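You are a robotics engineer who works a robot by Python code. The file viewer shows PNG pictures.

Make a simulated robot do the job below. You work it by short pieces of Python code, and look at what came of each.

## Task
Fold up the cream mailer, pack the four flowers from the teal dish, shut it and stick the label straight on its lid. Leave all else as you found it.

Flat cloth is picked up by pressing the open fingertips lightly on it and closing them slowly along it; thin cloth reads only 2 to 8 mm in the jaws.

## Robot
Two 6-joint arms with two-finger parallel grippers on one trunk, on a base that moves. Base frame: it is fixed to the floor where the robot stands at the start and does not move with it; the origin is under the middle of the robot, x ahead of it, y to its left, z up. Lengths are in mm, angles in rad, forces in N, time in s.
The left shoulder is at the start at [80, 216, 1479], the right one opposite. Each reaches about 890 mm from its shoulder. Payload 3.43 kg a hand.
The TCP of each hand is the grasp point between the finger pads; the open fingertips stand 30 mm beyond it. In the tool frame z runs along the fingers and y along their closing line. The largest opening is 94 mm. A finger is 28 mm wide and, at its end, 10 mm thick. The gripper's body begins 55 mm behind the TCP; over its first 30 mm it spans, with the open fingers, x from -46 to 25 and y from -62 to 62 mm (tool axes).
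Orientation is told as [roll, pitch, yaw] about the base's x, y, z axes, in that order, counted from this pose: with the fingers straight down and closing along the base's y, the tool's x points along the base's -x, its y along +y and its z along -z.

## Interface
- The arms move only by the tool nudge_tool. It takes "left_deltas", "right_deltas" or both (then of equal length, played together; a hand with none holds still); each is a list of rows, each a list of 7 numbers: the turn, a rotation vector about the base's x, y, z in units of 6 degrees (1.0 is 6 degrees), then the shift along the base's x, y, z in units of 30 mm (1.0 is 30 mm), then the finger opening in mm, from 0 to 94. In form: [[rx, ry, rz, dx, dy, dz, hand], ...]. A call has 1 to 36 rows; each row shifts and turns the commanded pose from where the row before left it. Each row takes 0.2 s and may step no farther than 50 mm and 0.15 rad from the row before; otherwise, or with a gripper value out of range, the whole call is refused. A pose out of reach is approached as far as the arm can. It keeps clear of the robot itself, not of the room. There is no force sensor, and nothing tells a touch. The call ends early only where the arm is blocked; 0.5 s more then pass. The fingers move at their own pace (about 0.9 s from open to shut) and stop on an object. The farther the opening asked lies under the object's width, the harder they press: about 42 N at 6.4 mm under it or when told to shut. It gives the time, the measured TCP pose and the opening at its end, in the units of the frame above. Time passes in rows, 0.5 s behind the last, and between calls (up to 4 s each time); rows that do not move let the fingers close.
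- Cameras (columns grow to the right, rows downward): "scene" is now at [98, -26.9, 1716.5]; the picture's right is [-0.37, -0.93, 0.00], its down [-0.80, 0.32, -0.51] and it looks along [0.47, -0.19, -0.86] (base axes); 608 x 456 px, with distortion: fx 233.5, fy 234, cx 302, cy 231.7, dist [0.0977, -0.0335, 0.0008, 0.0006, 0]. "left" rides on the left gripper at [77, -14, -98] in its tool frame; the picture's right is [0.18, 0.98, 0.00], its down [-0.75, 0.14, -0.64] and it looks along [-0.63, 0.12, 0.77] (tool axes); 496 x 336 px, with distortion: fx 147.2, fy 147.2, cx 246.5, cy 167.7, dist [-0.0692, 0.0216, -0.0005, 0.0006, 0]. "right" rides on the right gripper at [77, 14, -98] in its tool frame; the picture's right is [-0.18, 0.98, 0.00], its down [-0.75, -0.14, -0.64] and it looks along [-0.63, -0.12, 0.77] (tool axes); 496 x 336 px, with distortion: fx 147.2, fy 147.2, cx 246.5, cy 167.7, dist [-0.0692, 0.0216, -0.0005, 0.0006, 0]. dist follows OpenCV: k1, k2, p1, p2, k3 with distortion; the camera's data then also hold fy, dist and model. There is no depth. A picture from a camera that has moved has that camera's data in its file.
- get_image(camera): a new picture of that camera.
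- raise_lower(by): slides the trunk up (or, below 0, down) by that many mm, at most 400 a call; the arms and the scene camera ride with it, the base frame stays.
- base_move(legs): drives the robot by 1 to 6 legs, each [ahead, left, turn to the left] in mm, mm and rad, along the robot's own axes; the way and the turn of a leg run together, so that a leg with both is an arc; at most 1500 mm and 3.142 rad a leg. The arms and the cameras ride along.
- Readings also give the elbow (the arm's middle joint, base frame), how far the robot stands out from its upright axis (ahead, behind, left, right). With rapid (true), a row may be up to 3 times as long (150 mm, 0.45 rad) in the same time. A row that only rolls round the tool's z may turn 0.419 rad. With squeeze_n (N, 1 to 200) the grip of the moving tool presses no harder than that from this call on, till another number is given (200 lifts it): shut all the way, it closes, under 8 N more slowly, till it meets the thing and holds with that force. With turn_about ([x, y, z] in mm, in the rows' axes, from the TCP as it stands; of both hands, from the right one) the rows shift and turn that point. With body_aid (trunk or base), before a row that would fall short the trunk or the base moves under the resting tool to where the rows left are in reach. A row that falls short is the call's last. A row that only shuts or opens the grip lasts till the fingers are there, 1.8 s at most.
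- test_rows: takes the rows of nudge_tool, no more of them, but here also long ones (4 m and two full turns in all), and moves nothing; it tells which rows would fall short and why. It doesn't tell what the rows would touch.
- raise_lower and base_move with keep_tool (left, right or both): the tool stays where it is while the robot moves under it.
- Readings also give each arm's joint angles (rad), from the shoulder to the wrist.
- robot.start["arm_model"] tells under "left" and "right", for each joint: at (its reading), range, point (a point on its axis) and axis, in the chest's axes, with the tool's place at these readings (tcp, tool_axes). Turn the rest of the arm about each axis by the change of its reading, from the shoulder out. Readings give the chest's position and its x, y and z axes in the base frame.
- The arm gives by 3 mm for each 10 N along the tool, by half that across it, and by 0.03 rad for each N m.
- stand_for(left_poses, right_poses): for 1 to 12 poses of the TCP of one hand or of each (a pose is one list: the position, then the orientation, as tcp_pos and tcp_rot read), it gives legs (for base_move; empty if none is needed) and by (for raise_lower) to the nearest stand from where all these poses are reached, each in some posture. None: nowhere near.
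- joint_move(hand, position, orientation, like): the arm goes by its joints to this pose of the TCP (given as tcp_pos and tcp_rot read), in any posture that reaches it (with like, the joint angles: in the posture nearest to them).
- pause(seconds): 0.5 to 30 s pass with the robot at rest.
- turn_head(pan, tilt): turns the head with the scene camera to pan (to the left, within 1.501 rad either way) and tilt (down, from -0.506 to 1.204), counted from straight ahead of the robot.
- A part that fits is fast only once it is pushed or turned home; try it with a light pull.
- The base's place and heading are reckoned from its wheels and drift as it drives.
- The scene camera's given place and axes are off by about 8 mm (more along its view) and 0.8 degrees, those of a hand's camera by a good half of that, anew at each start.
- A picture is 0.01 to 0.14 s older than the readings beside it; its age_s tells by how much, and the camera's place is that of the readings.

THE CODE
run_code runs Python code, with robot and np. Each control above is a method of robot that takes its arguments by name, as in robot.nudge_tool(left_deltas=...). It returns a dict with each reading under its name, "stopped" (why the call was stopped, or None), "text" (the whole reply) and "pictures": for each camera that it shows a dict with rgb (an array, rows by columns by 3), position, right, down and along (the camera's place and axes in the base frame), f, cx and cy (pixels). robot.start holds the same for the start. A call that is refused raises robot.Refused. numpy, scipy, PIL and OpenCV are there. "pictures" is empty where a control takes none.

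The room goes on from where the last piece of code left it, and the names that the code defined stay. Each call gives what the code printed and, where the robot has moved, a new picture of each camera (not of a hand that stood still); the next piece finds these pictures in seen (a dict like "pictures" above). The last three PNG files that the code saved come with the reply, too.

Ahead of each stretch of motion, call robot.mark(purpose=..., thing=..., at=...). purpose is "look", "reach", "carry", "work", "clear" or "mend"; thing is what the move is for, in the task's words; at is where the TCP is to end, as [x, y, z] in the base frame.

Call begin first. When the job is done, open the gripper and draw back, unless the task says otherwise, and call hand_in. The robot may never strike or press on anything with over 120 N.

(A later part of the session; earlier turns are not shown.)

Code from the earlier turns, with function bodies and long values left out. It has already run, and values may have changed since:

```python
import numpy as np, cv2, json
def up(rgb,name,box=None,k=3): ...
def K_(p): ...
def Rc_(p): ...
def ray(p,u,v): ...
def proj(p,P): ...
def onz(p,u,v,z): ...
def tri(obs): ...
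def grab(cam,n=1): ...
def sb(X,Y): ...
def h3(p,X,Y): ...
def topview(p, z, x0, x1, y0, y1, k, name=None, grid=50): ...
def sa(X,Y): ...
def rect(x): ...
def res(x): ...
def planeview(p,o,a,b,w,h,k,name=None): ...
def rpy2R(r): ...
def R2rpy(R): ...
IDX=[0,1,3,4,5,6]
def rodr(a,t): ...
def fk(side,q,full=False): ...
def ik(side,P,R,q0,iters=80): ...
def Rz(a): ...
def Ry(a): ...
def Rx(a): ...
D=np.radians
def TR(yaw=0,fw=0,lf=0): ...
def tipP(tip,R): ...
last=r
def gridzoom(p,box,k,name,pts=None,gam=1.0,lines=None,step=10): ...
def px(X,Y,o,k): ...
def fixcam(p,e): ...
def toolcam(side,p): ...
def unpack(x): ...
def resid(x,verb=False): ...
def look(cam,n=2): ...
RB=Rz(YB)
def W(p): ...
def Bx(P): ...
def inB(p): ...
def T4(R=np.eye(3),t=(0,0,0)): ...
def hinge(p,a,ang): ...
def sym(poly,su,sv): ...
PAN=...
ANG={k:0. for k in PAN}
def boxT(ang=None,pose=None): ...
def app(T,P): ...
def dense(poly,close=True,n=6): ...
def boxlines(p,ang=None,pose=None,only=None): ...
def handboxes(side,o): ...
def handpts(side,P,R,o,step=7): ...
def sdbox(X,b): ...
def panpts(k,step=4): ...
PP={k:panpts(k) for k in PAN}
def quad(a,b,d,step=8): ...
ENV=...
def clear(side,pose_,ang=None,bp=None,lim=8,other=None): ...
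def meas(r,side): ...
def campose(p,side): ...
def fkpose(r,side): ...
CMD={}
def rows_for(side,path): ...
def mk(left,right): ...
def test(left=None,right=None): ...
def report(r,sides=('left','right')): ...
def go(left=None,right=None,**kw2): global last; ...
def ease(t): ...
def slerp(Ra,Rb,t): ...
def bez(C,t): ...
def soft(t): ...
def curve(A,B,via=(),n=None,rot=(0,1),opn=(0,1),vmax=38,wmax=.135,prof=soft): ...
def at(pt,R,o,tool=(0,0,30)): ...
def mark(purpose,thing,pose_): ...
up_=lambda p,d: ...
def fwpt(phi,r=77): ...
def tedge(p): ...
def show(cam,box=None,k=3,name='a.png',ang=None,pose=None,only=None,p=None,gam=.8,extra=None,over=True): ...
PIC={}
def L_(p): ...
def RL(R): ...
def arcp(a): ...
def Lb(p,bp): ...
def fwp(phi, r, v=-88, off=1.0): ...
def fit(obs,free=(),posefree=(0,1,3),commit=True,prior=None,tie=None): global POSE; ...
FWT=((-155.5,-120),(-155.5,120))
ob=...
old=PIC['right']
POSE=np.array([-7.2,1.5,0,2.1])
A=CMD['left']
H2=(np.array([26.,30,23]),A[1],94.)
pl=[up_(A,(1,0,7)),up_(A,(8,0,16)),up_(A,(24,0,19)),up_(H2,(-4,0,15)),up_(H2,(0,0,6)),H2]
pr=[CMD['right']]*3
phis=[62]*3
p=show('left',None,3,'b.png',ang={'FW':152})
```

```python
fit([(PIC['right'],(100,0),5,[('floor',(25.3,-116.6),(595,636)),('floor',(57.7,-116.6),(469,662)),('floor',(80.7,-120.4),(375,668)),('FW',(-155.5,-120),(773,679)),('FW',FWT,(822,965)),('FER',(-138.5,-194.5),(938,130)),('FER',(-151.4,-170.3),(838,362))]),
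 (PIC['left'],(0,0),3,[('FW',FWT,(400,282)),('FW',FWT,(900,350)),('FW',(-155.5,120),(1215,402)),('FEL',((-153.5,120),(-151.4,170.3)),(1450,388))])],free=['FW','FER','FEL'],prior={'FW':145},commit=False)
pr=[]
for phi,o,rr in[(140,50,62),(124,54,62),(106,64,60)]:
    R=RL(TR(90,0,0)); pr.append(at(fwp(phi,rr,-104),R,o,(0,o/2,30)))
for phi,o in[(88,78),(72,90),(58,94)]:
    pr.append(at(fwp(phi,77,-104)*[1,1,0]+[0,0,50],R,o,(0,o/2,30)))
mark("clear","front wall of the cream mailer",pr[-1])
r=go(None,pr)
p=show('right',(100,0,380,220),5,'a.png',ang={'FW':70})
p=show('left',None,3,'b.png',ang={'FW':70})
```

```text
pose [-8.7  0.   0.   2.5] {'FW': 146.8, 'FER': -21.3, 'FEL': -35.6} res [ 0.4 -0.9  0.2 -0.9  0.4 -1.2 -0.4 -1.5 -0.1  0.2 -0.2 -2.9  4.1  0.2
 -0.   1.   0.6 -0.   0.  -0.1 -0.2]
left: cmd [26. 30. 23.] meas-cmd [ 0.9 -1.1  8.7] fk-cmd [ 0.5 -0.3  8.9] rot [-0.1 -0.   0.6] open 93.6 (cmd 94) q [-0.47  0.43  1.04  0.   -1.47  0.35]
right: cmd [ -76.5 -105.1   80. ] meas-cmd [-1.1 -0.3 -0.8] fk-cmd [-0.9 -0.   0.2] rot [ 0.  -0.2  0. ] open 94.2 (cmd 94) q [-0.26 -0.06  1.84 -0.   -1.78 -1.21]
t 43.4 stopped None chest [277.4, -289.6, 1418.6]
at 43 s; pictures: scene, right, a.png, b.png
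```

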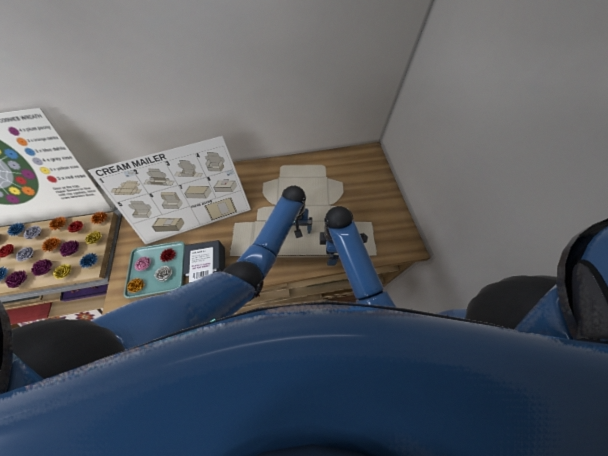

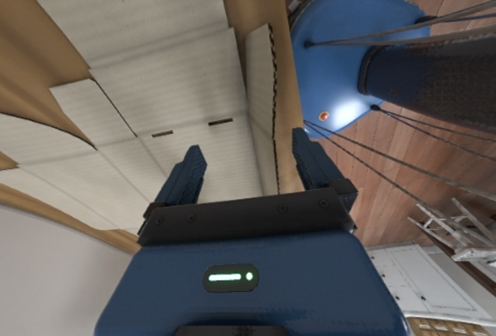

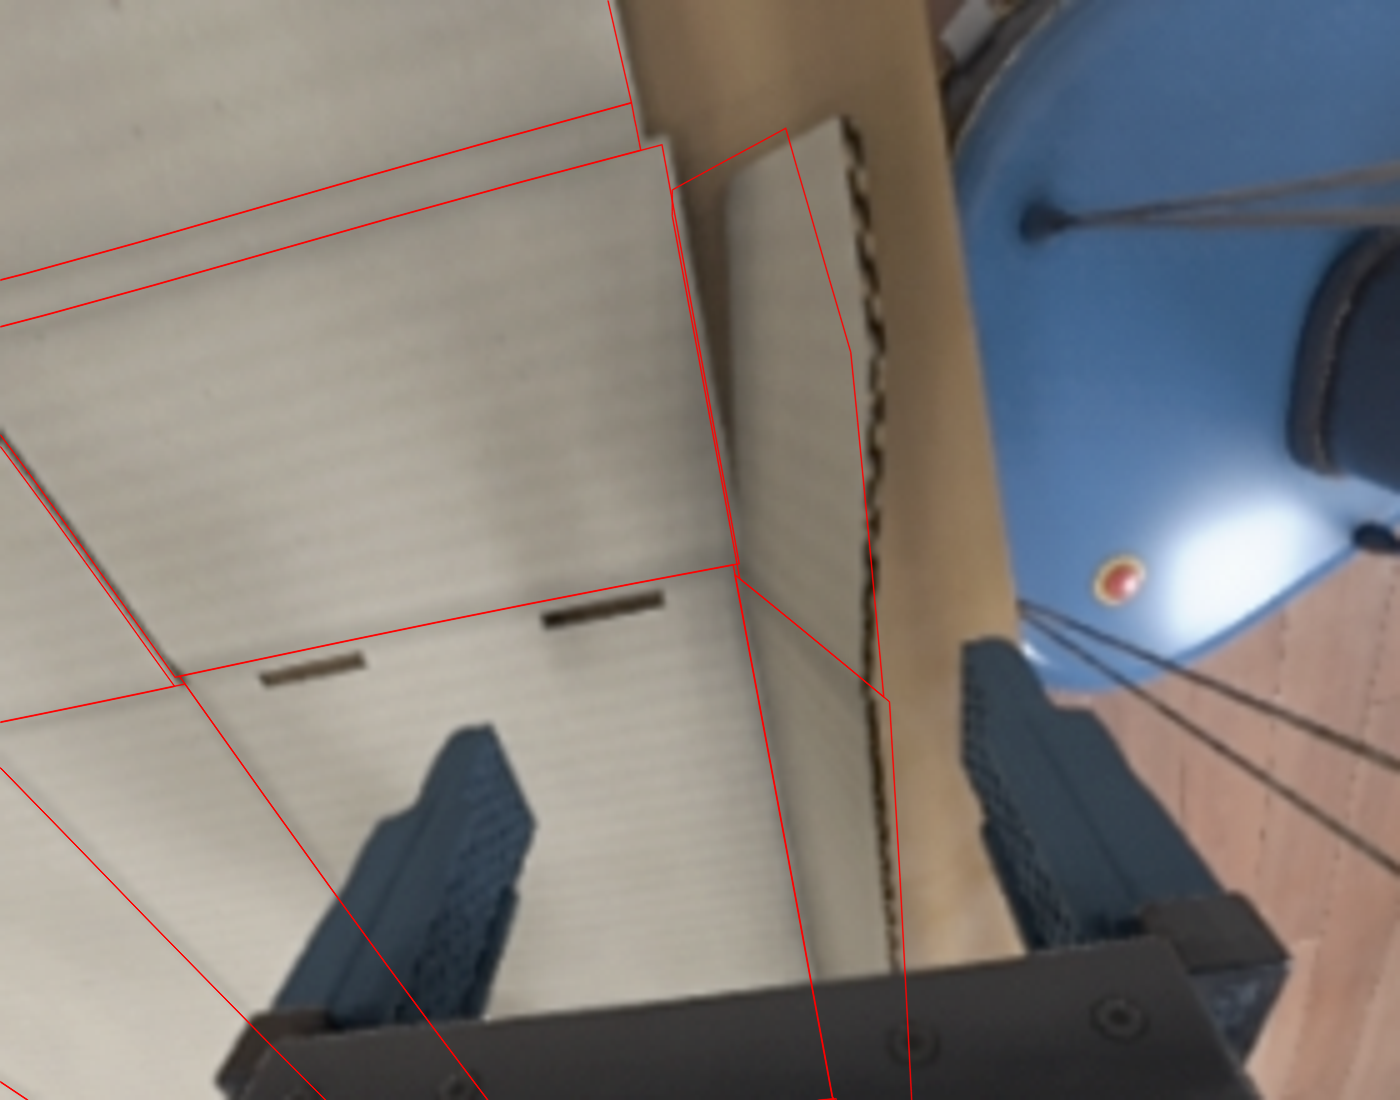

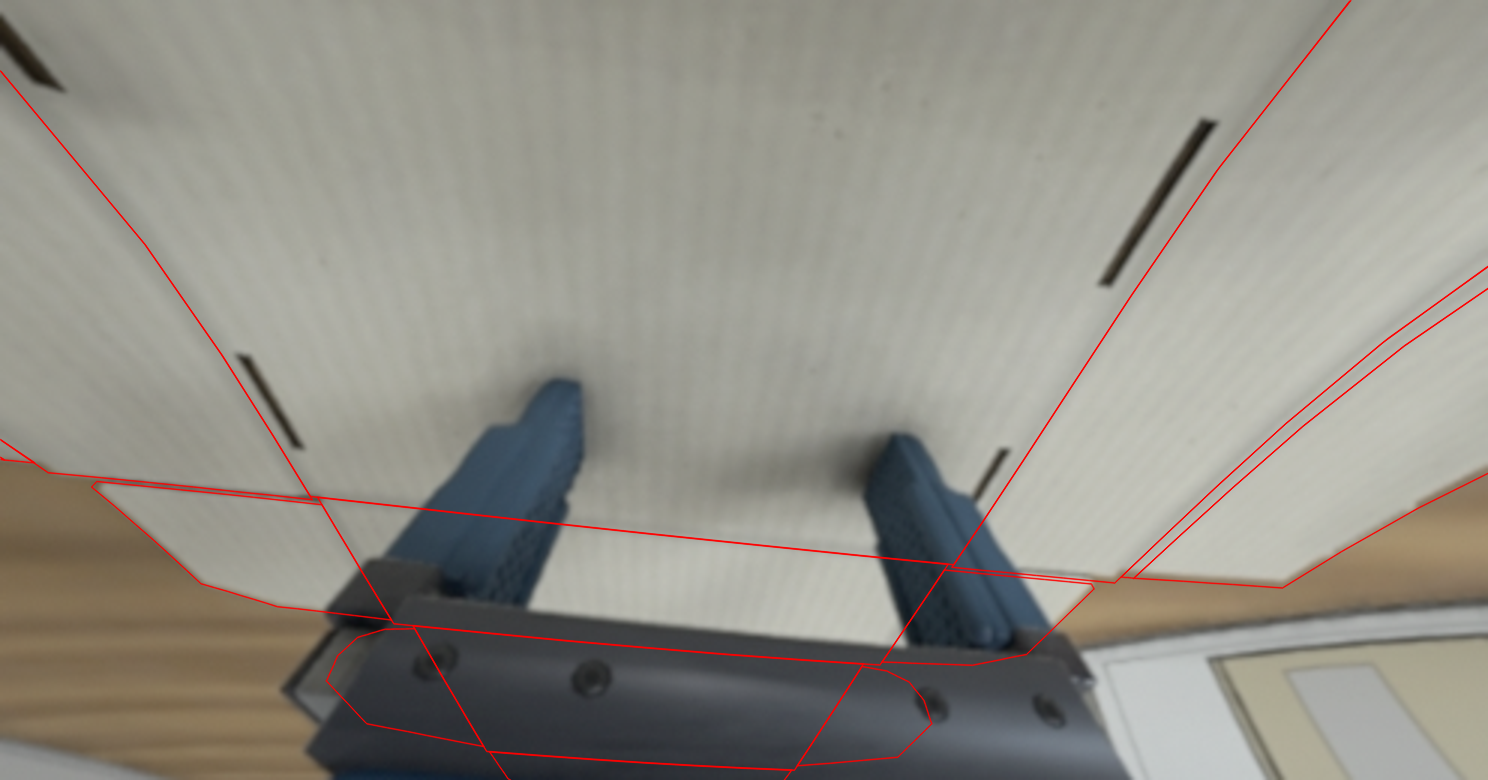

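```python
fit([(PIC['right'],(100,0),5,[('floor',(-57.7,-116.6),(663,599)),('floor',(-25.3,-116.6),(543,621)),('floor',(25.3,-116.6),(364,659)),('floor',(57.7,-116.6),(262,682)),('floor',(80.7,-120.4),(182,682)),('FW',FWT,(875,760)),('FW',FWT,(894,960)),('FER',(-138.5,-194.5),(847,118)),('FER',(-151.4,-170.3),(878,335))]),
 (PIC['left'],(0,0),3,[('floor',(-57.7,116.6),(1210,122)),('floor',(-25.3,116.6),(1105,285)),('floor',(25.3,116.6),(1005,450)),('floor',(25.3,-116.6),(243,355)),('floor',(57.7,-116.6),(298,447))])],free=['FW','FER'],prior={'FW':70})
p=show('scene',None,7,'a.png')
```

```text
pose [-8.2  0.8  0.   2.4] {'FW': 73.3, 'FER': -8.3} res [-1.1 -0.3 -1.3 -0.  -0.6 -0.5 -0.9 -0.7 -0.5 -0.1  0.2 -0.4 -0.1 -1.2
  0.3  1.1  1.5  0.5  1.1  1.   1.4 -0.3 -0.6 -1.4  0.1  0.   0.  -0.1]
at 43 s; pictures: a.png
```

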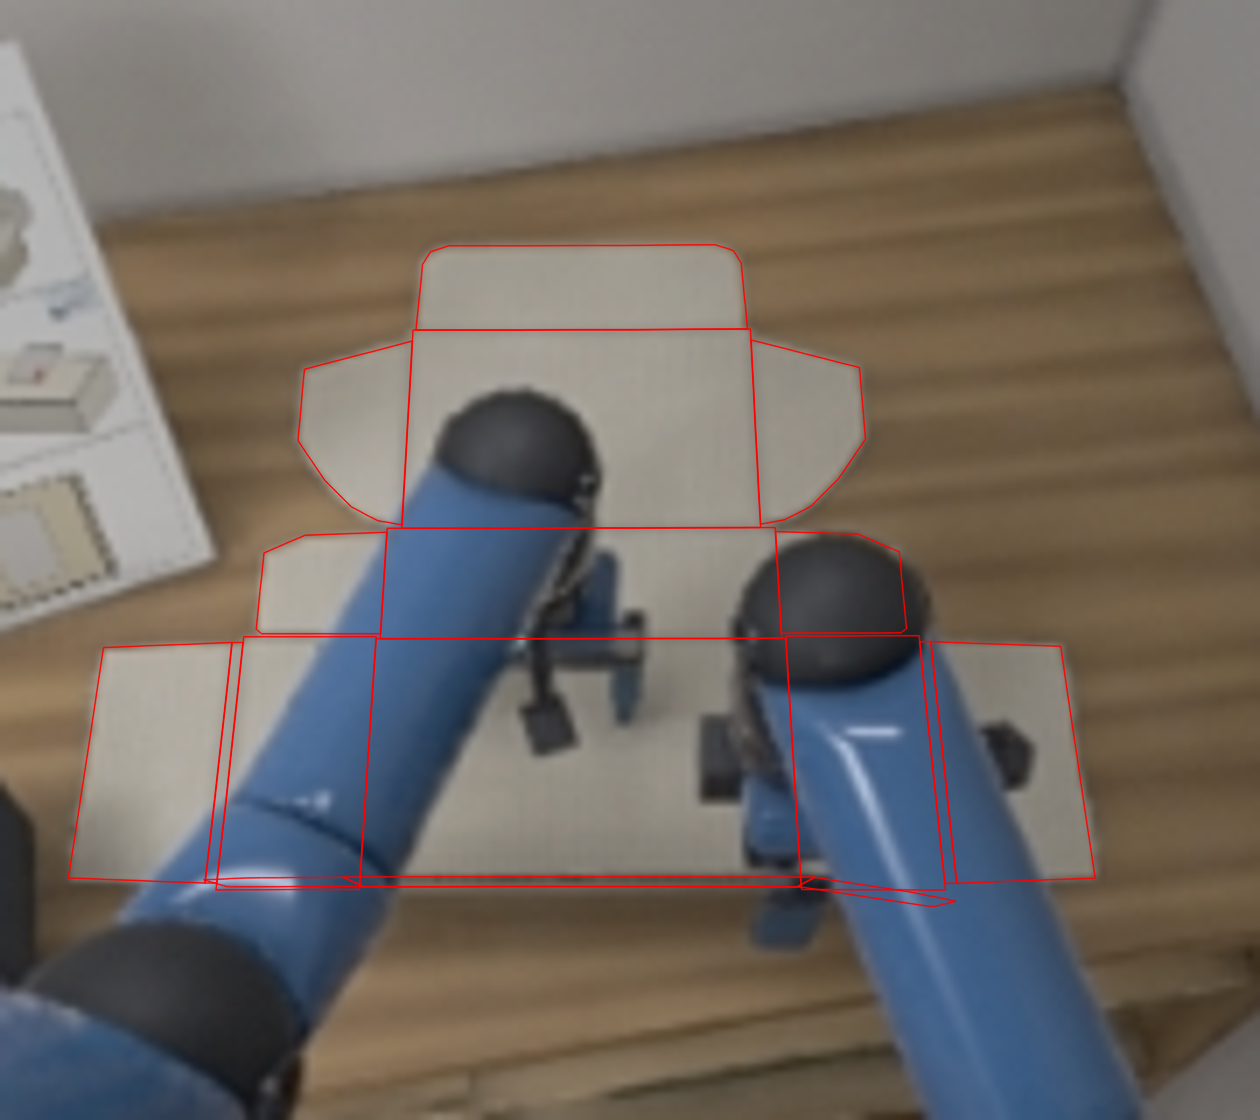

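```python
POSE=np.r_[POSE[:4],0,0]   # + pitch (front up) and roll (left up), degrees
def boxT(ang=None,pose=None):
    a=dict(ANG); a.update(ang or {}); pose=POSE if pose is None else np.r_[pose,0,0][:6]
    T={'floor':T4(Rz(D(pose[3]))@Ry(D(pose[4]))@Rx(D(pose[5])),pose[:3])}
    for k,(par,p,ax,_) in PAN.items():
        if par: T[k]=T[par]@hinge(p,ax,a[k])
    return T
ANG['FEL']=-12
CH=dict(p=np.array([278.5,-289.5,1419.0]),R=Rz(0.351))
def ikw(side,pose_,q0,dz=0):
    return ik(side,CH['R'].T@(W(pose_[0])-CH['p']-[0,0,dz]),CH['R'].T@RB@pose_[1],q0)
def armpts(side,q,dz=0):
    P,R,pts,axs=fk(side,q,True); return Bx(pts@CH['R'].T+CH['p']+[0,0,dz])
def segd(X,a,b):
    t=np.clip((X-a)@(b-a)/((b-a)@(b-a)),0,1); return np.linalg.norm(X-a-t[:,None]*(b-a),axis=1)
def armclear(side,q,ang=None,bp=None,dz=0,lim=20):
    p=armpts(side,q,dz); T=boxT(ang,bp); items={k:app(T[k],PP[k]) for k in PAN}; items.update(ENV); out={}
    for k,X in items.items():
        d=min(segd(X,p[2],p[3]).min()-52,segd(X,p[3],p[4]).min()-40)
        if d<lim: out['fore-'+k]=round(d)
    dw=min((p[i]-[-75,-485,0])@np.array([-.213,.977,0])-55 for i in(2,3,4))
    if dw<lim: out['fore-rwall']=round(dw)
    S=np.linspace(p[2],p[4],12); on=S[:,0]+50>-131-.215*(S[:,1]+198)
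    if on.any() and S[on,2].min()-48<lim: out['fore-table']=round(S[on,2].min()-48)
    return out
def check(side,path,q0=None,dz=0,angs=None,bps=None,others=None,every=1,lim=8):
    q=np.array(last[side+'_joint angles'] if q0 is None else q0)
    for i,p in enumerate(path):
        qo=q; q,e_=ikw(side,p,q,dz)
        if i%every==0 or i==len(path)-1 or e_>1:
            a=angs[i] if isinstance(angs,list) else angs; b=bps[i] if isinstance(bps,list) else bps; o=others[min(i,len(others)-1)] if isinstance(others,list) else others
            print(side[0],i,p[0].round(0),'q',q[IDX].round(2),'ERR %.0f'%e_ if e_>1 else '','dq%.2f'%np.abs(q-qo).max(),clear(side,p,a,b,lim,o),armclear(side,q,a,b,dz))
    return q
def frame(z,y):
    z=np.array(z,float); z/=np.linalg.norm(z); y=np.array(y,float); y=y-z*(y@z); y/=np.linalg.norm(y); return np.stack([np.cross(y,z),y,z],1)
def wingpose(bp,beta,om,psi,o,sg,lid=0,pt=(250,-150)):
    T=boxT({'BW':beta,'lid':lid,'WR':om},bp)['WR']
    R=T[:3,:3]@frame([np.sin(D(psi)),np.cos(D(psi)),0],[0,0,sg]); return (app(T,[pt[0],pt[1],-.7]),R,o)
def fwpose(C,phi,yaw,o,v=0,r=72):
    R=Rz(D(yaw))@TR(-90,90-phi,0); return (np.array(C,float)+Rz(D(yaw))@np.array([-r*np.cos(D(phi)),v,r*np.sin(D(phi))]),R,o)
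BP1=np.array([-45,-10,0,-4,0,0.]); C1=app(boxT(None,BP1)['floor'],[-78.5,0,-.7])
for dz in(-80,-120):
  for sg in(1,-1):
    print('dz',dz,'sg',sg)
    seq=[(12,22,25),(25,20,22),(45,12,10),(70,3,-8),(95,0,-22),(120,0,-25),(145,0,-25)]
    path=[wingpose(BP1,b_,om,ps,2,sg) for b_,om,ps in seq]
    check('right',path,q0=[.2,.5,0,.8,1.2,-1.2,1.5*sg],dz=dz,angs=[{'BW':s[0],'WR':s[1]} for s in seq],bps=BP1)
  check('left',[fwpose(C1+[0,0,85],59,-4,2),fwpose(C1,73,-4,2),fwpose(app(boxT()['floor'],[-78.5,0,0]),73,2.4,60,r=110)],dz=dz,bps=BP1)
```

```text
dz -80 sg 1
r 0 [ 187. -174.   49.] q [ 0.36  0.41  0.89  1.42 -1.16 -0.56]  dq2.06 {'lid': ('f+', 6.1), 'WR': ('f+b', 0.3), 'table': ('blue', np.float64(1.8))} {}
r 1 [ 173. -173.   84.] q [ 0.38  0.35  1.02  1.5  -1.23 -0.71]  dq0.15 {'lid': ('f+', 6.0), 'WR': ('f+', 0.3)} {}
r 2 [ 139. -172.  127.] q [ 0.42  0.37  1.06  1.56 -1.51 -0.95]  dq0.28 {'lid': ('f+', 7.1), 'WR': ('f+', 0.3), 'rwall': ('wrist', np.float64(20.4))} {}
r 3 [  80. -169.  162.] q [ 0.43  0.33  1.31  1.43 -1.81 -1.18]  dq0.29 {'lid': ('f+', 7.4), 'WR': ('f+', 0.3)} {}
r 4 [   9. -164.  171.] q [ 0.44  0.12  1.77  1.26 -1.87 -1.43]  dq0.46 {'lid': ('f+', 6.0), 'WR': ('f+b', 0.3)} {}
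r 5 [ -62. -159.  149.] q [ 0.52 -0.18  2.02  1.23 -1.75 -1.92]  dq0.48 {'lid': ('f+', 6.1), 'WR': ('f+b', 0.3)} {}
r 6 [-117. -155.   99.] q [ 0.64 -0.4   1.95  1.32 -1.64 -2.61]  dq0.69 {'lid': ('f+', 6.1), 'WR': ('f+', 0.3)} {}
dz -80 sg -1
r 0 [ 187. -174.   49.] q [ 0.36  0.41  0.89  1.41 -1.16 -3.  ] ERR 139 dq1.50 {'lid': ('f-', 6.1), 'WR': ('f-b', 0.3), 'table': ('blue', np.float64(-1.9))} {}
r 1 [ 173. -173.   84.] q [ 0.38  0.35  1.02  1.5  -1.23 -3.  ] ERR 169 dq0.13 {'lid': ('f-', 6.0), 'WR': ('f-', 0.3)} {}
r 2 [ 139. -172.  127.] q [ 0.42  0.37  1.06  1.56 -1.51 -3.  ] ERR 218 dq0.28 {'lid': ('f-', 7.1), 'WR': ('f-', 0.3), 'rwall': ('wrist', np.float64(20.4))} {}
r 3 [  80. -169.  162.] q [ 0.43  0.33  1.31  1.43 -1.8  -3.  ] ERR 264 dq0.29 {'lid': ('f-', 7.4), 'WR': ('f-', 0.3)} {}
r 4 [   9. -164.  171.] q [ 0.44  0.12  1.77  1.26 -1.87 -3.  ] ERR 314 dq0.46 {'lid': ('f-', 6.0), 'WR': ('f-b', 0.3)} {}
r 5 [ -62. -159.  149.] q [ 0.52 -0.18  2.02  1.23 -1.75 -3.  ] ERR 411 dq0.30 {'lid': ('f-', 6.1), 'WR': ('f-b', 0.3)} {}
r 6 [-117. -155.   99.] q [ 0.64 -0.38  1.95  1.31 -1.67 -3.  ] ERR 547 dq0.20 {'lid': ('f-', 6.1), 'WR': ('f-', 0.3)} {}
l 0 [-160.   -2.  146.] q [-0.95 -0.17  2.34 -0.36 -1.74 -0.96]  dq1.31 {} {}
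l 1 [-144.   -3.   68.] q [-0.82 -0.1   2.07 -0.17 -1.73 -1.01]  dq0.26 {'FW': ('f+b', 0.4)} {}
l 2 [-119.   -4.  105.] q [-0.78  0.    2.09 -0.2  -1.85 -0.95]  dq0.13 {'FW': ('f-', -5.0)} {}
dz -120 sg 1
r 0 [ 187. -174.   49.] q [ 0.36  0.36  1.1   1.35 -1.19 -0.39]  dq1.89 {'lid': ('f+', 6.1), 'WR': ('f+b', 0.3), 'table': ('blue', np.float64(1.8))} {}
r 1 [ 173. -173.   84.] q [ 0.38  0.31  1.2   1.45 -1.24 -0.55]  dq0.17 {'lid': ('f+', 6.0), 'WR': ('f+', 0.3)} {}
r 2 [ 139. -172.  127.] q [ 0.42  0.34  1.22  1.55 -1.51 -0.81]  dq0.27 {'lid': ('f+', 7.1), 'WR': ('f+', 0.3), 'rwall': ('wrist', np.float64(20.4))} {}
r 3 [  80. -169.  162.] q [ 0.43  0.33  1.43  1.46 -1.82 -1.06]  dq0.31 {'lid': ('f+', 7.4), 'WR': ('f+', 0.3)} {}
r 4 [   9. -164.  171.] q [ 0.44  0.15  1.87  1.3  -1.91 -1.31]  dq0.43 {'lid': ('f+', 6.0), 'WR': ('f+b', 0.3)} {}
r 5 [ -62. -159.  149.] q [ 0.52 -0.15  2.12  1.25 -1.79 -1.79]  dq0.48 {'lid': ('f+', 6.1), 'WR': ('f+b', 0.3)} {}
r 6 [-117. -155.   99.] q [ 0.64 -0.4   2.09  1.33 -1.67 -2.49]  dq0.70 {'lid': ('f+', 6.1), 'WR': ('f+', 0.3)} {}
dz -120 sg -1
r 0 [ 187. -174.   49.] q [ 0.36  0.36  1.1   1.35 -1.19 -3.  ] ERR 105 dq1.50 {'lid': ('f-', 6.1), 'WR': ('f-b', 0.3), 'table': ('blue', np.float64(-1.9))} {}
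r 1 [ 173. -173.   84.] q [ 0.38  0.31  1.2   1.45 -1.24 -3.  ] ERR 138 dq0.10 {'lid': ('f-', 6.0), 'WR': ('f-', 0.3)} {}
r 2 [ 139. -172.  127.] q [ 0.42  0.34  1.22  1.55 -1.51 -3.  ] ERR 190 dq0.27 {'lid': ('f-', 7.1), 'WR': ('f-', 0.3), 'rwall': ('wrist', np.float64(20.4))} {}
r 3 [  80. -169.  162.] q [ 0.43  0.33  1.43  1.46 -1.82 -3.  ] ERR 239 dq0.31 {'lid': ('f-', 7.4), 'WR': ('f-', 0.3)} {}
r 4 [   9. -164.  171.] q [ 0.44  0.15  1.87  1.3  -1.91 -3.  ] ERR 290 dq0.43 {'lid': ('f-', 6.0), 'WR': ('f-b', 0.3)} {}
r 5 [ -62. -159.  149.] q [ 0.52 -0.15  2.13  1.25 -1.79 -3.  ] ERR 386 dq0.30 {'lid': ('f-', 6.1), 'WR': ('f-b', 0.3)} {}
r 6 [-117. -155.   99.] q [ 0.64 -0.4   2.09  1.33 -1.68 -3.  ] ERR 524 dq0.24 {'lid': ('f-', 6.1), 'WR': ('f-', 0.3)} {}
l 0 [-160.   -2.  146.] q [-0.95 -0.1   2.42 -0.38 -1.88 -1.02]  dq1.37 {} {}
l 1 [-144.   -3.   68.] q [-0.82 -0.06  2.17 -0.18 -1.86 -1.03]  dq0.25 {'FW': ('f+b', 0.4)} {}
l 2 [-119.   -4.  105.] q [-0.78  0.05  2.17 -0.21 -1.98 -0.98]  dq0.13 {'FW': ('f-', -5.0)} {}
at 43 s; pictures: none, as the robot has not moved
```

```python
DZ=-70
BP1=np.array([-45,-4,0,-3,0,0.]); C1=app(boxT(None,BP1)['floor'],[-78.5,0,-.7])
C0=app(boxT()['floor'],[-78.5,0,-.7])
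Lp=fwpose(C0,73.3,POSE[3],50)
Re=wingpose(BP1,0,20,25,60,1)[1]
Rpre=(np.array([140.,-275,95]),Re,60.)
A=CMD['left']; pl=curve(A,up_(Lp,(0,0,-DZ)),via=[A[0]+[0,0,110],Lp[0]+[30,0,80]],n=20,rot=(.05,1))
A=CMD['right']; pr=curve(A,up_(Rpre,(0,0,-DZ)),via=[A[0]+[-5,-10,110],np.array([30,-250,190])],n=20,rot=(.05,1))
ql=check('left',pl,others=pr,every=3); qr=check('right',pr,others=pl,every=3)
test(pl,pr)
check('left',[up_(Lp,(0,0,z)) for z in(50,35,20,0)],q0=ql,dz=DZ)
# lifted state
gam=11; BPl=np.array([-45+2,-4,85-78.5*np.sin(D(gam)),-3,gam,0.])
check('right',[Rpre],q0=qr,dz=DZ,bps=BPl,angs={'FW':48});
```

```text
l 0 [26. 30. 25.] q [-0.47  0.43  1.02  0.   -1.45  0.34]  dq0.03 {'floor': ('f-', -3.8)} {}
l 3 [23. 29. 55.] q [-0.48  0.4   1.17 -0.02 -1.56  0.26]  dq0.07 {} {}
l 6 [ 3. 23. 98.] q [-0.53  0.32  1.42 -0.07 -1.69 -0.01]  dq0.09 {} {}
l 9 [-29.  13. 126.] q [-0.6   0.22  1.64 -0.12 -1.77 -0.28]  dq0.09 {} {}
l 12 [-65.   4. 139.] q [-0.68  0.12  1.8  -0.16 -1.78 -0.54]  dq0.09 {} {}
l 15 [-95.  -2. 141.] q [-0.74  0.03  1.91 -0.18 -1.74 -0.8 ]  dq0.08 {} {}
l 18 [-107.   -3.  138.] q [-0.76 -0.01  1.95 -0.18 -1.71 -0.94]  dq0.03 {} {}
l 19 [-107.   -3.  138.] q [-0.76 -0.02  1.95 -0.18 -1.7  -0.95]  dq0.01 {} {}
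r 0 [ -77. -105.   82.] q [-0.26 -0.06  1.85 -0.   -1.79 -1.22]  dq0.01 {} {}
r 3 [ -74. -112.  112.] q [-0.18 -0.04  1.92  0.09 -1.89 -1.16]  dq0.07 {} {}
r 6 [ -53. -141.  152.] q [ 0.08  0.02  1.94  0.41 -2.   -0.95]  dq0.11 {} {}
r 7 [ -41. -155.  161.] q [ 0.17  0.05  1.91  0.52 -2.01 -0.87] ERR 2 dq0.11 {} {}
r 8 [ -27. -169.  168.] q [ 0.26  0.08  1.86  0.62 -2.01 -0.79] ERR 2 dq0.10 {} {}
r 9 [ -11. -184.  173.] q [ 0.34  0.11  1.8   0.72 -2.   -0.71]  dq0.10 {} {}
r 12 [  44. -229.  178.] q [ 0.51  0.22  1.55  0.96 -1.87 -0.49]  dq0.09 {'rwall': ('wrist', np.float64(11.2))} {'fore-rwall': 15}
r 15 [ 105. -264.  172.] q [ 0.59  0.32  1.26  1.16 -1.65 -0.31]  dq0.09 {'rwall': ('wrist', np.float64(-46.8))} {'fore-rwall': -33}
r 18 [ 138. -274.  165.] q [ 0.59  0.37  1.12  1.25 -1.5  -0.23]  dq0.03 {'rwall': ('wrist', np.float64(-54.6))} {'fore-rwall': -41}
r 19 [ 140. -275.  165.] q [ 0.59  0.37  1.11  1.26 -1.49 -0.22]  dq0.01 {'rwall': ('wrist', np.float64(-54.5))} {'fore-rwall': -41}
left_deltas 20 rows, max step 16.6 mm 0.109 rad
right_deltas 20 rows, max step 24.5 mm 0.155 rad
every row is in reach
l 0 [-107.   -3.  118.] q [-0.76  0.03  2.07 -0.19 -1.86 -0.98]  dq0.16 {} {}
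l 1 [-107.   -3.  103.] q [-0.76  0.01  2.04 -0.18 -1.81 -0.97]  dq0.05 {} {}
l 2 [-107.   -3.   88.] q [-0.76 -0.    2.   -0.18 -1.77 -0.96]  dq0.05 {} {}
l 3 [-107.   -3.   68.] q [-0.76 -0.02  1.95 -0.18 -1.7  -0.95]  dq0.06 {} {}
r 0 [ 140. -275.   95.] q [ 0.59  0.37  1.11  1.26 -1.49 -0.22]  dq0.00 {'rwall': ('wrist', np.float64(-54.5))} {'fore-rwall': -41}
at 43 s; pictures: scene
```

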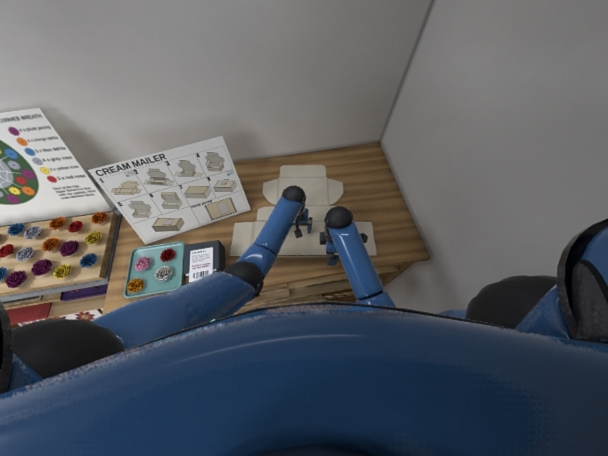

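```python
def dirz(az,pitch): return np.array([np.cos(D(pitch))*np.cos(D(az)),np.cos(D(pitch))*np.sin(D(az)),-np.sin(D(pitch))])  # az from +u toward +v
Rpre=(np.array([118.,-238,112]),frame(dirz(38,30),[0,0,1]),70.)
A=CMD['right']; pr=curve(A,up_(Rpre,(0,0,-DZ)),via=[A[0]+[-5,-10,95],np.array([30,-210,180])],n=22,rot=(.03,1))
A=CMD['left']; pl=curve(A,up_(Lp,(0,0,-DZ)),via=[A[0]+[0,0,110],Lp[0]+[30,0,80]],n=22,rot=(.05,1))
qr=check('right',pr,others=pl,every=2)
test(pl,pr)
Ren=at((160,-215,46),frame(dirz(38,22),[0,0,1]),70.)
Rin=at((205,-150,50),frame(dirz(58,20),[0,0,1]),70.)
check('right',[Rpre,Ren,Rin],q0=qr,dz=DZ,bps=BPl,angs={'FW':48});
print(app(boxT({},BPl)['WR'],PAN['WR'][3]).round(0))
```

```text
r 0 [ -77. -105.   82.] q [-0.26 -0.06  1.85 -0.   -1.79 -1.22]  dq0.01 {} {}
r 2 [ -76. -107.   93.] q [-0.24 -0.06  1.88  0.03 -1.82 -1.19]  dq0.03 {} {}
r 4 [ -72. -114.  114.] q [-0.14 -0.05  1.94  0.16 -1.87 -1.04]  dq0.08 {} {}
r 6 [ -60. -127.  137.] q [ 0.   -0.04  1.97  0.33 -1.9  -0.84]  dq0.10 {} {}
r 8 [ -40. -145.  154.] q [ 0.15 -0.02  1.96  0.5  -1.88 -0.64]  dq0.10 {} {}
r 10 [ -14. -165.  166.] q [ 0.27  0.01  1.92  0.64 -1.82 -0.43]  dq0.10 {} {}
r 12 [  15. -186.  174.] q [ 0.37  0.03  1.86  0.76 -1.72 -0.23]  dq0.10 {} {}
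r 14 [  48. -206.  178.] q [ 0.43  0.05  1.8   0.84 -1.58 -0.02]  dq0.11 {} {}
r 16 [  81. -223.  181.] q [ 0.46  0.06  1.75  0.89 -1.41  0.21]  dq0.11 {} {}
r 18 [ 105. -233.  182.] q [ 0.45  0.07  1.71  0.89 -1.26  0.39]  dq0.08 {} {}
r 20 [ 117. -238.  182.] q [ 0.44  0.07  1.7   0.89 -1.19  0.49]  dq0.04 {} {}
r 21 [ 118. -238.  182.] q [ 0.44  0.07  1.7   0.88 -1.18  0.5 ]  dq0.01 {} {}
left_deltas 22 rows, max step 15.3 mm 0.099 rad
right_deltas 22 rows, max step 19.2 mm 0.163 rad
every row is in reach
r 0 [ 118. -238.  112.] q [ 0.44  0.07  1.7   0.88 -1.18  0.5 ]  dq0.00 {} {}
r 1 [ 138. -232.   57.] q [ 0.43  0.11  1.39  1.15 -0.99  0.18]  dq0.32 {'IR': ('blue', -4.5)} {}
r 2 [ 190. -174.   60.] q [ 0.35  0.42  0.94  1.28 -1.18 -0.09]  dq0.45 {'WR': ('f-b', -6.6)} {}
[[ 107. -123.   40.]
 [ 109. -138.   39.]
 [ 118. -156.   37.]
 [ 137. -175.   33.]
 [ 165. -195.   28.]
 [ 220. -198.   17.]
 [ 246. -130.   13.]]
at 43 s; pictures: scene
```

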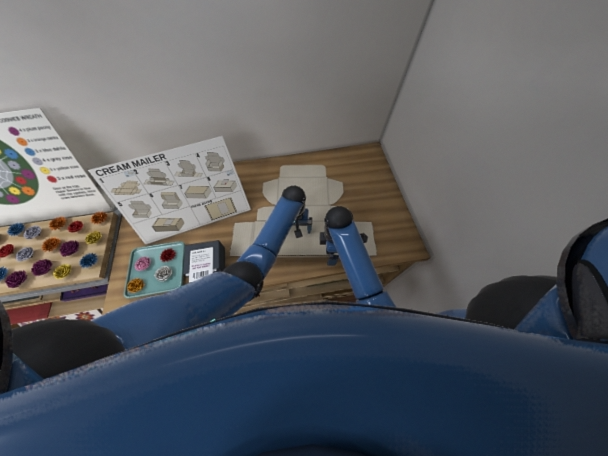

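```python
A=CMD['right']; pr=curve(A,up_(Rpre,(0,0,-DZ)),via=[A[0]+[-5,-10,95],np.array([30,-210,180])],n=25,rot=(.02,1))
A=CMD['left']; pl=curve(A,up_(Lp,(0,0,-DZ)),via=[A[0]+[0,0,110],Lp[0]+[30,0,80]],n=25,rot=(.05,1))
mark("reach","front wall and lid wing of the cream mailer",Lp)
r=go(pl,pr)
def trunk(by):
    global last
    r=robot.raise_lower(by=by); last=r
    for s_ in CMD: CMD[s_][0]=CMD[s_][0]+[0,0,by]
    CH['p']=CH['p']+[0,0,by]; report(r); return r
if not r['stopped']: r=trunk(DZ)
p=show('left',None,3,'b.png')
p=show('right',None,3,'a.png')
```

```text
left: cmd [-107.3   -3.3  138.3] meas-cmd [-0.9  0.3 -0.3] fk-cmd [-1.7 -1.   0.3] rot [-0.3  0.1  0.1] open 49.9 (cmd 50) q [-0.76 -0.02  1.96 -0.18 -1.7  -0.94]
right: cmd [ 118. -238.  182.] meas-cmd [-0.8 -1.  -0.9] fk-cmd [-1.4 -1.7 -0.3] rot [-0.3 -0.2  0.2] open 71.0 (cmd 70) q [ 0.44  0.06  1.7   0.88 -1.18  0.49]
t 49.7 stopped None chest [279.9, -290.0, 1419.0]
left: cmd [-107.3   -3.3   68.3] meas-cmd [-0.7  0.  -0.8] fk-cmd [-2.1 -0.2 -0.5] rot [-0.3  0.1 -0. ] open 49.9 (cmd 50) q [-0.76 -0.02  1.96 -0.18 -1.71 -0.94]
right: cmd [ 118. -238.  112.] meas-cmd [ 0.5 -0.5  1.5] fk-cmd [-0.8 -0.4  0.2] rot [-0.3 -0.2  0.2] open 71.0 (cmd 70) q [ 0.44  0.06  1.7   0.88 -1.18  0.5 ]
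t 51.1 stopped None chest [279.7, -289.4, 1348.2]
at 51 s; pictures: scene, right, left, b.png, a.png
```

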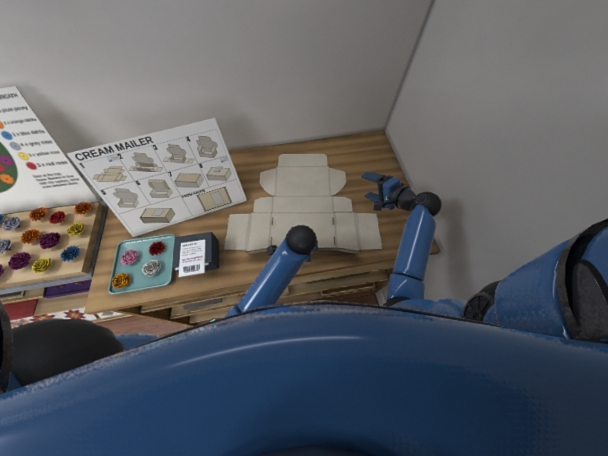

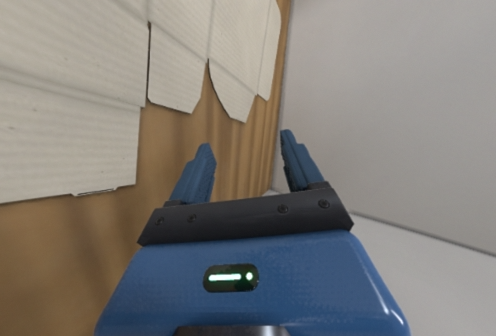

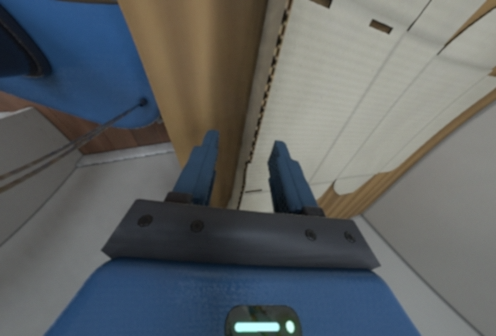

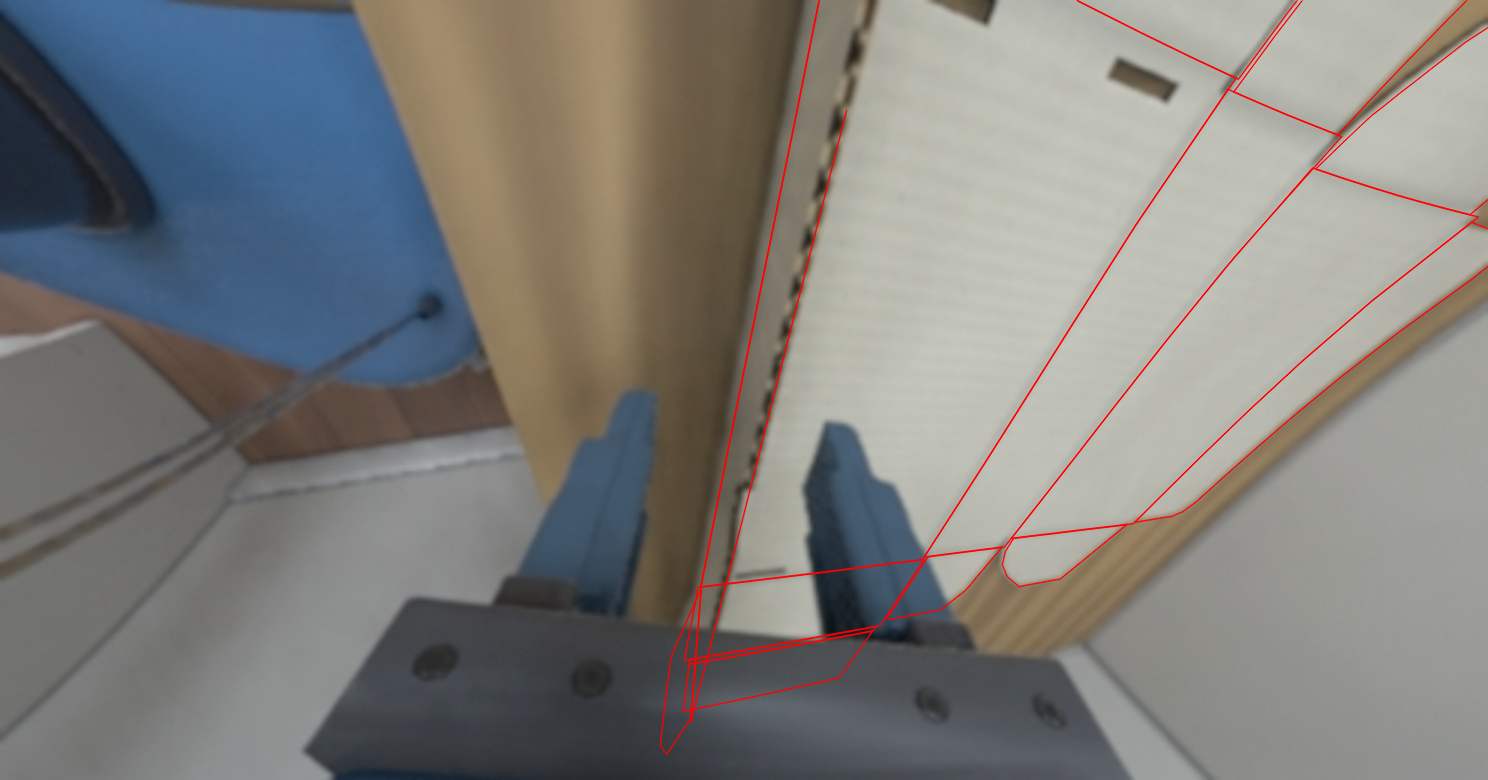

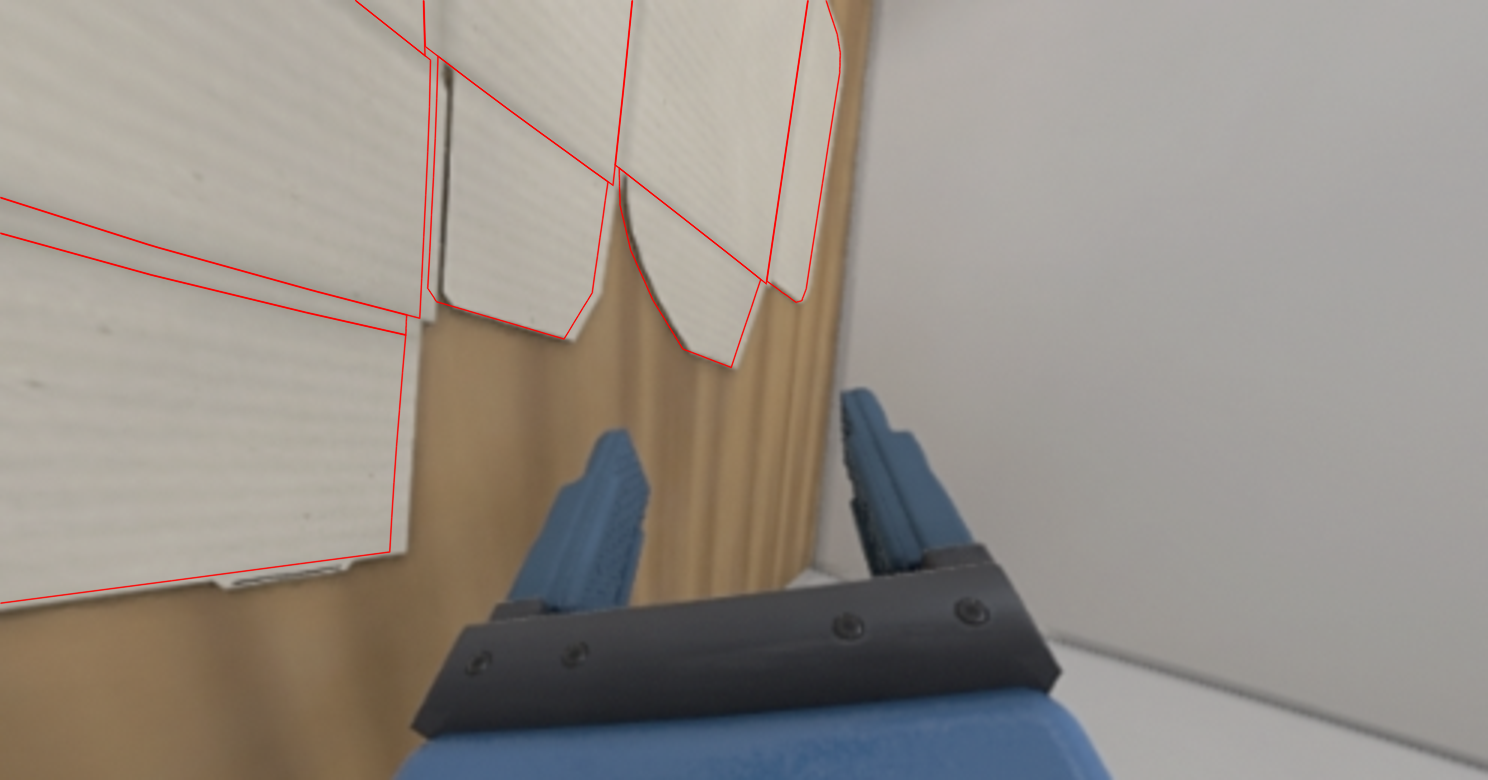

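```python
Lc=(CMD['left'][0],CMD['left'][1],0.)
Ll=fwpose(C1+[2,0,85],60,-3,0)
mark("carry","cream mailer",Ll)
pl=[Lc]+curve(Lc,Ll,via=[Lc[0]+[-10,0,45]],n=9)
r=go(pl,None,squeeze_n=20)
p=show('right',None,3,'a.png',pose=BPl,ang={'FW':49})
p=show('left',None,3,'b.png',pose=BPl,ang={'FW':49})
p=show('scene',None,7,'c.png',pose=BPl,ang={'FW':49})
```

```text
left: cmd [-157.3    2.   146.7] meas-cmd [-0.7  1.6  2.5] fk-cmd [-0.8  0.5  0.4] rot [-0.1 -0.1 -0.1] open 7.0 (cmd 0) q [-0.93 -0.18  2.32 -0.35 -1.73 -0.95]
right: cmd [ 118. -238.  112.] meas-cmd [-0.7 -0.1 -0. ] fk-cmd [-1.4 -0.4 -1.5] rot [-0.3 -0.2  0.2] open 71.0 (cmd 70) q [ 0.44  0.06  1.7   0.88 -1.18  0.49]
t 56.6 stopped None chest [279.8, -289.4, 1348.2]
at 57 s; pictures: scene, left, a.png, b.png, c.png
```

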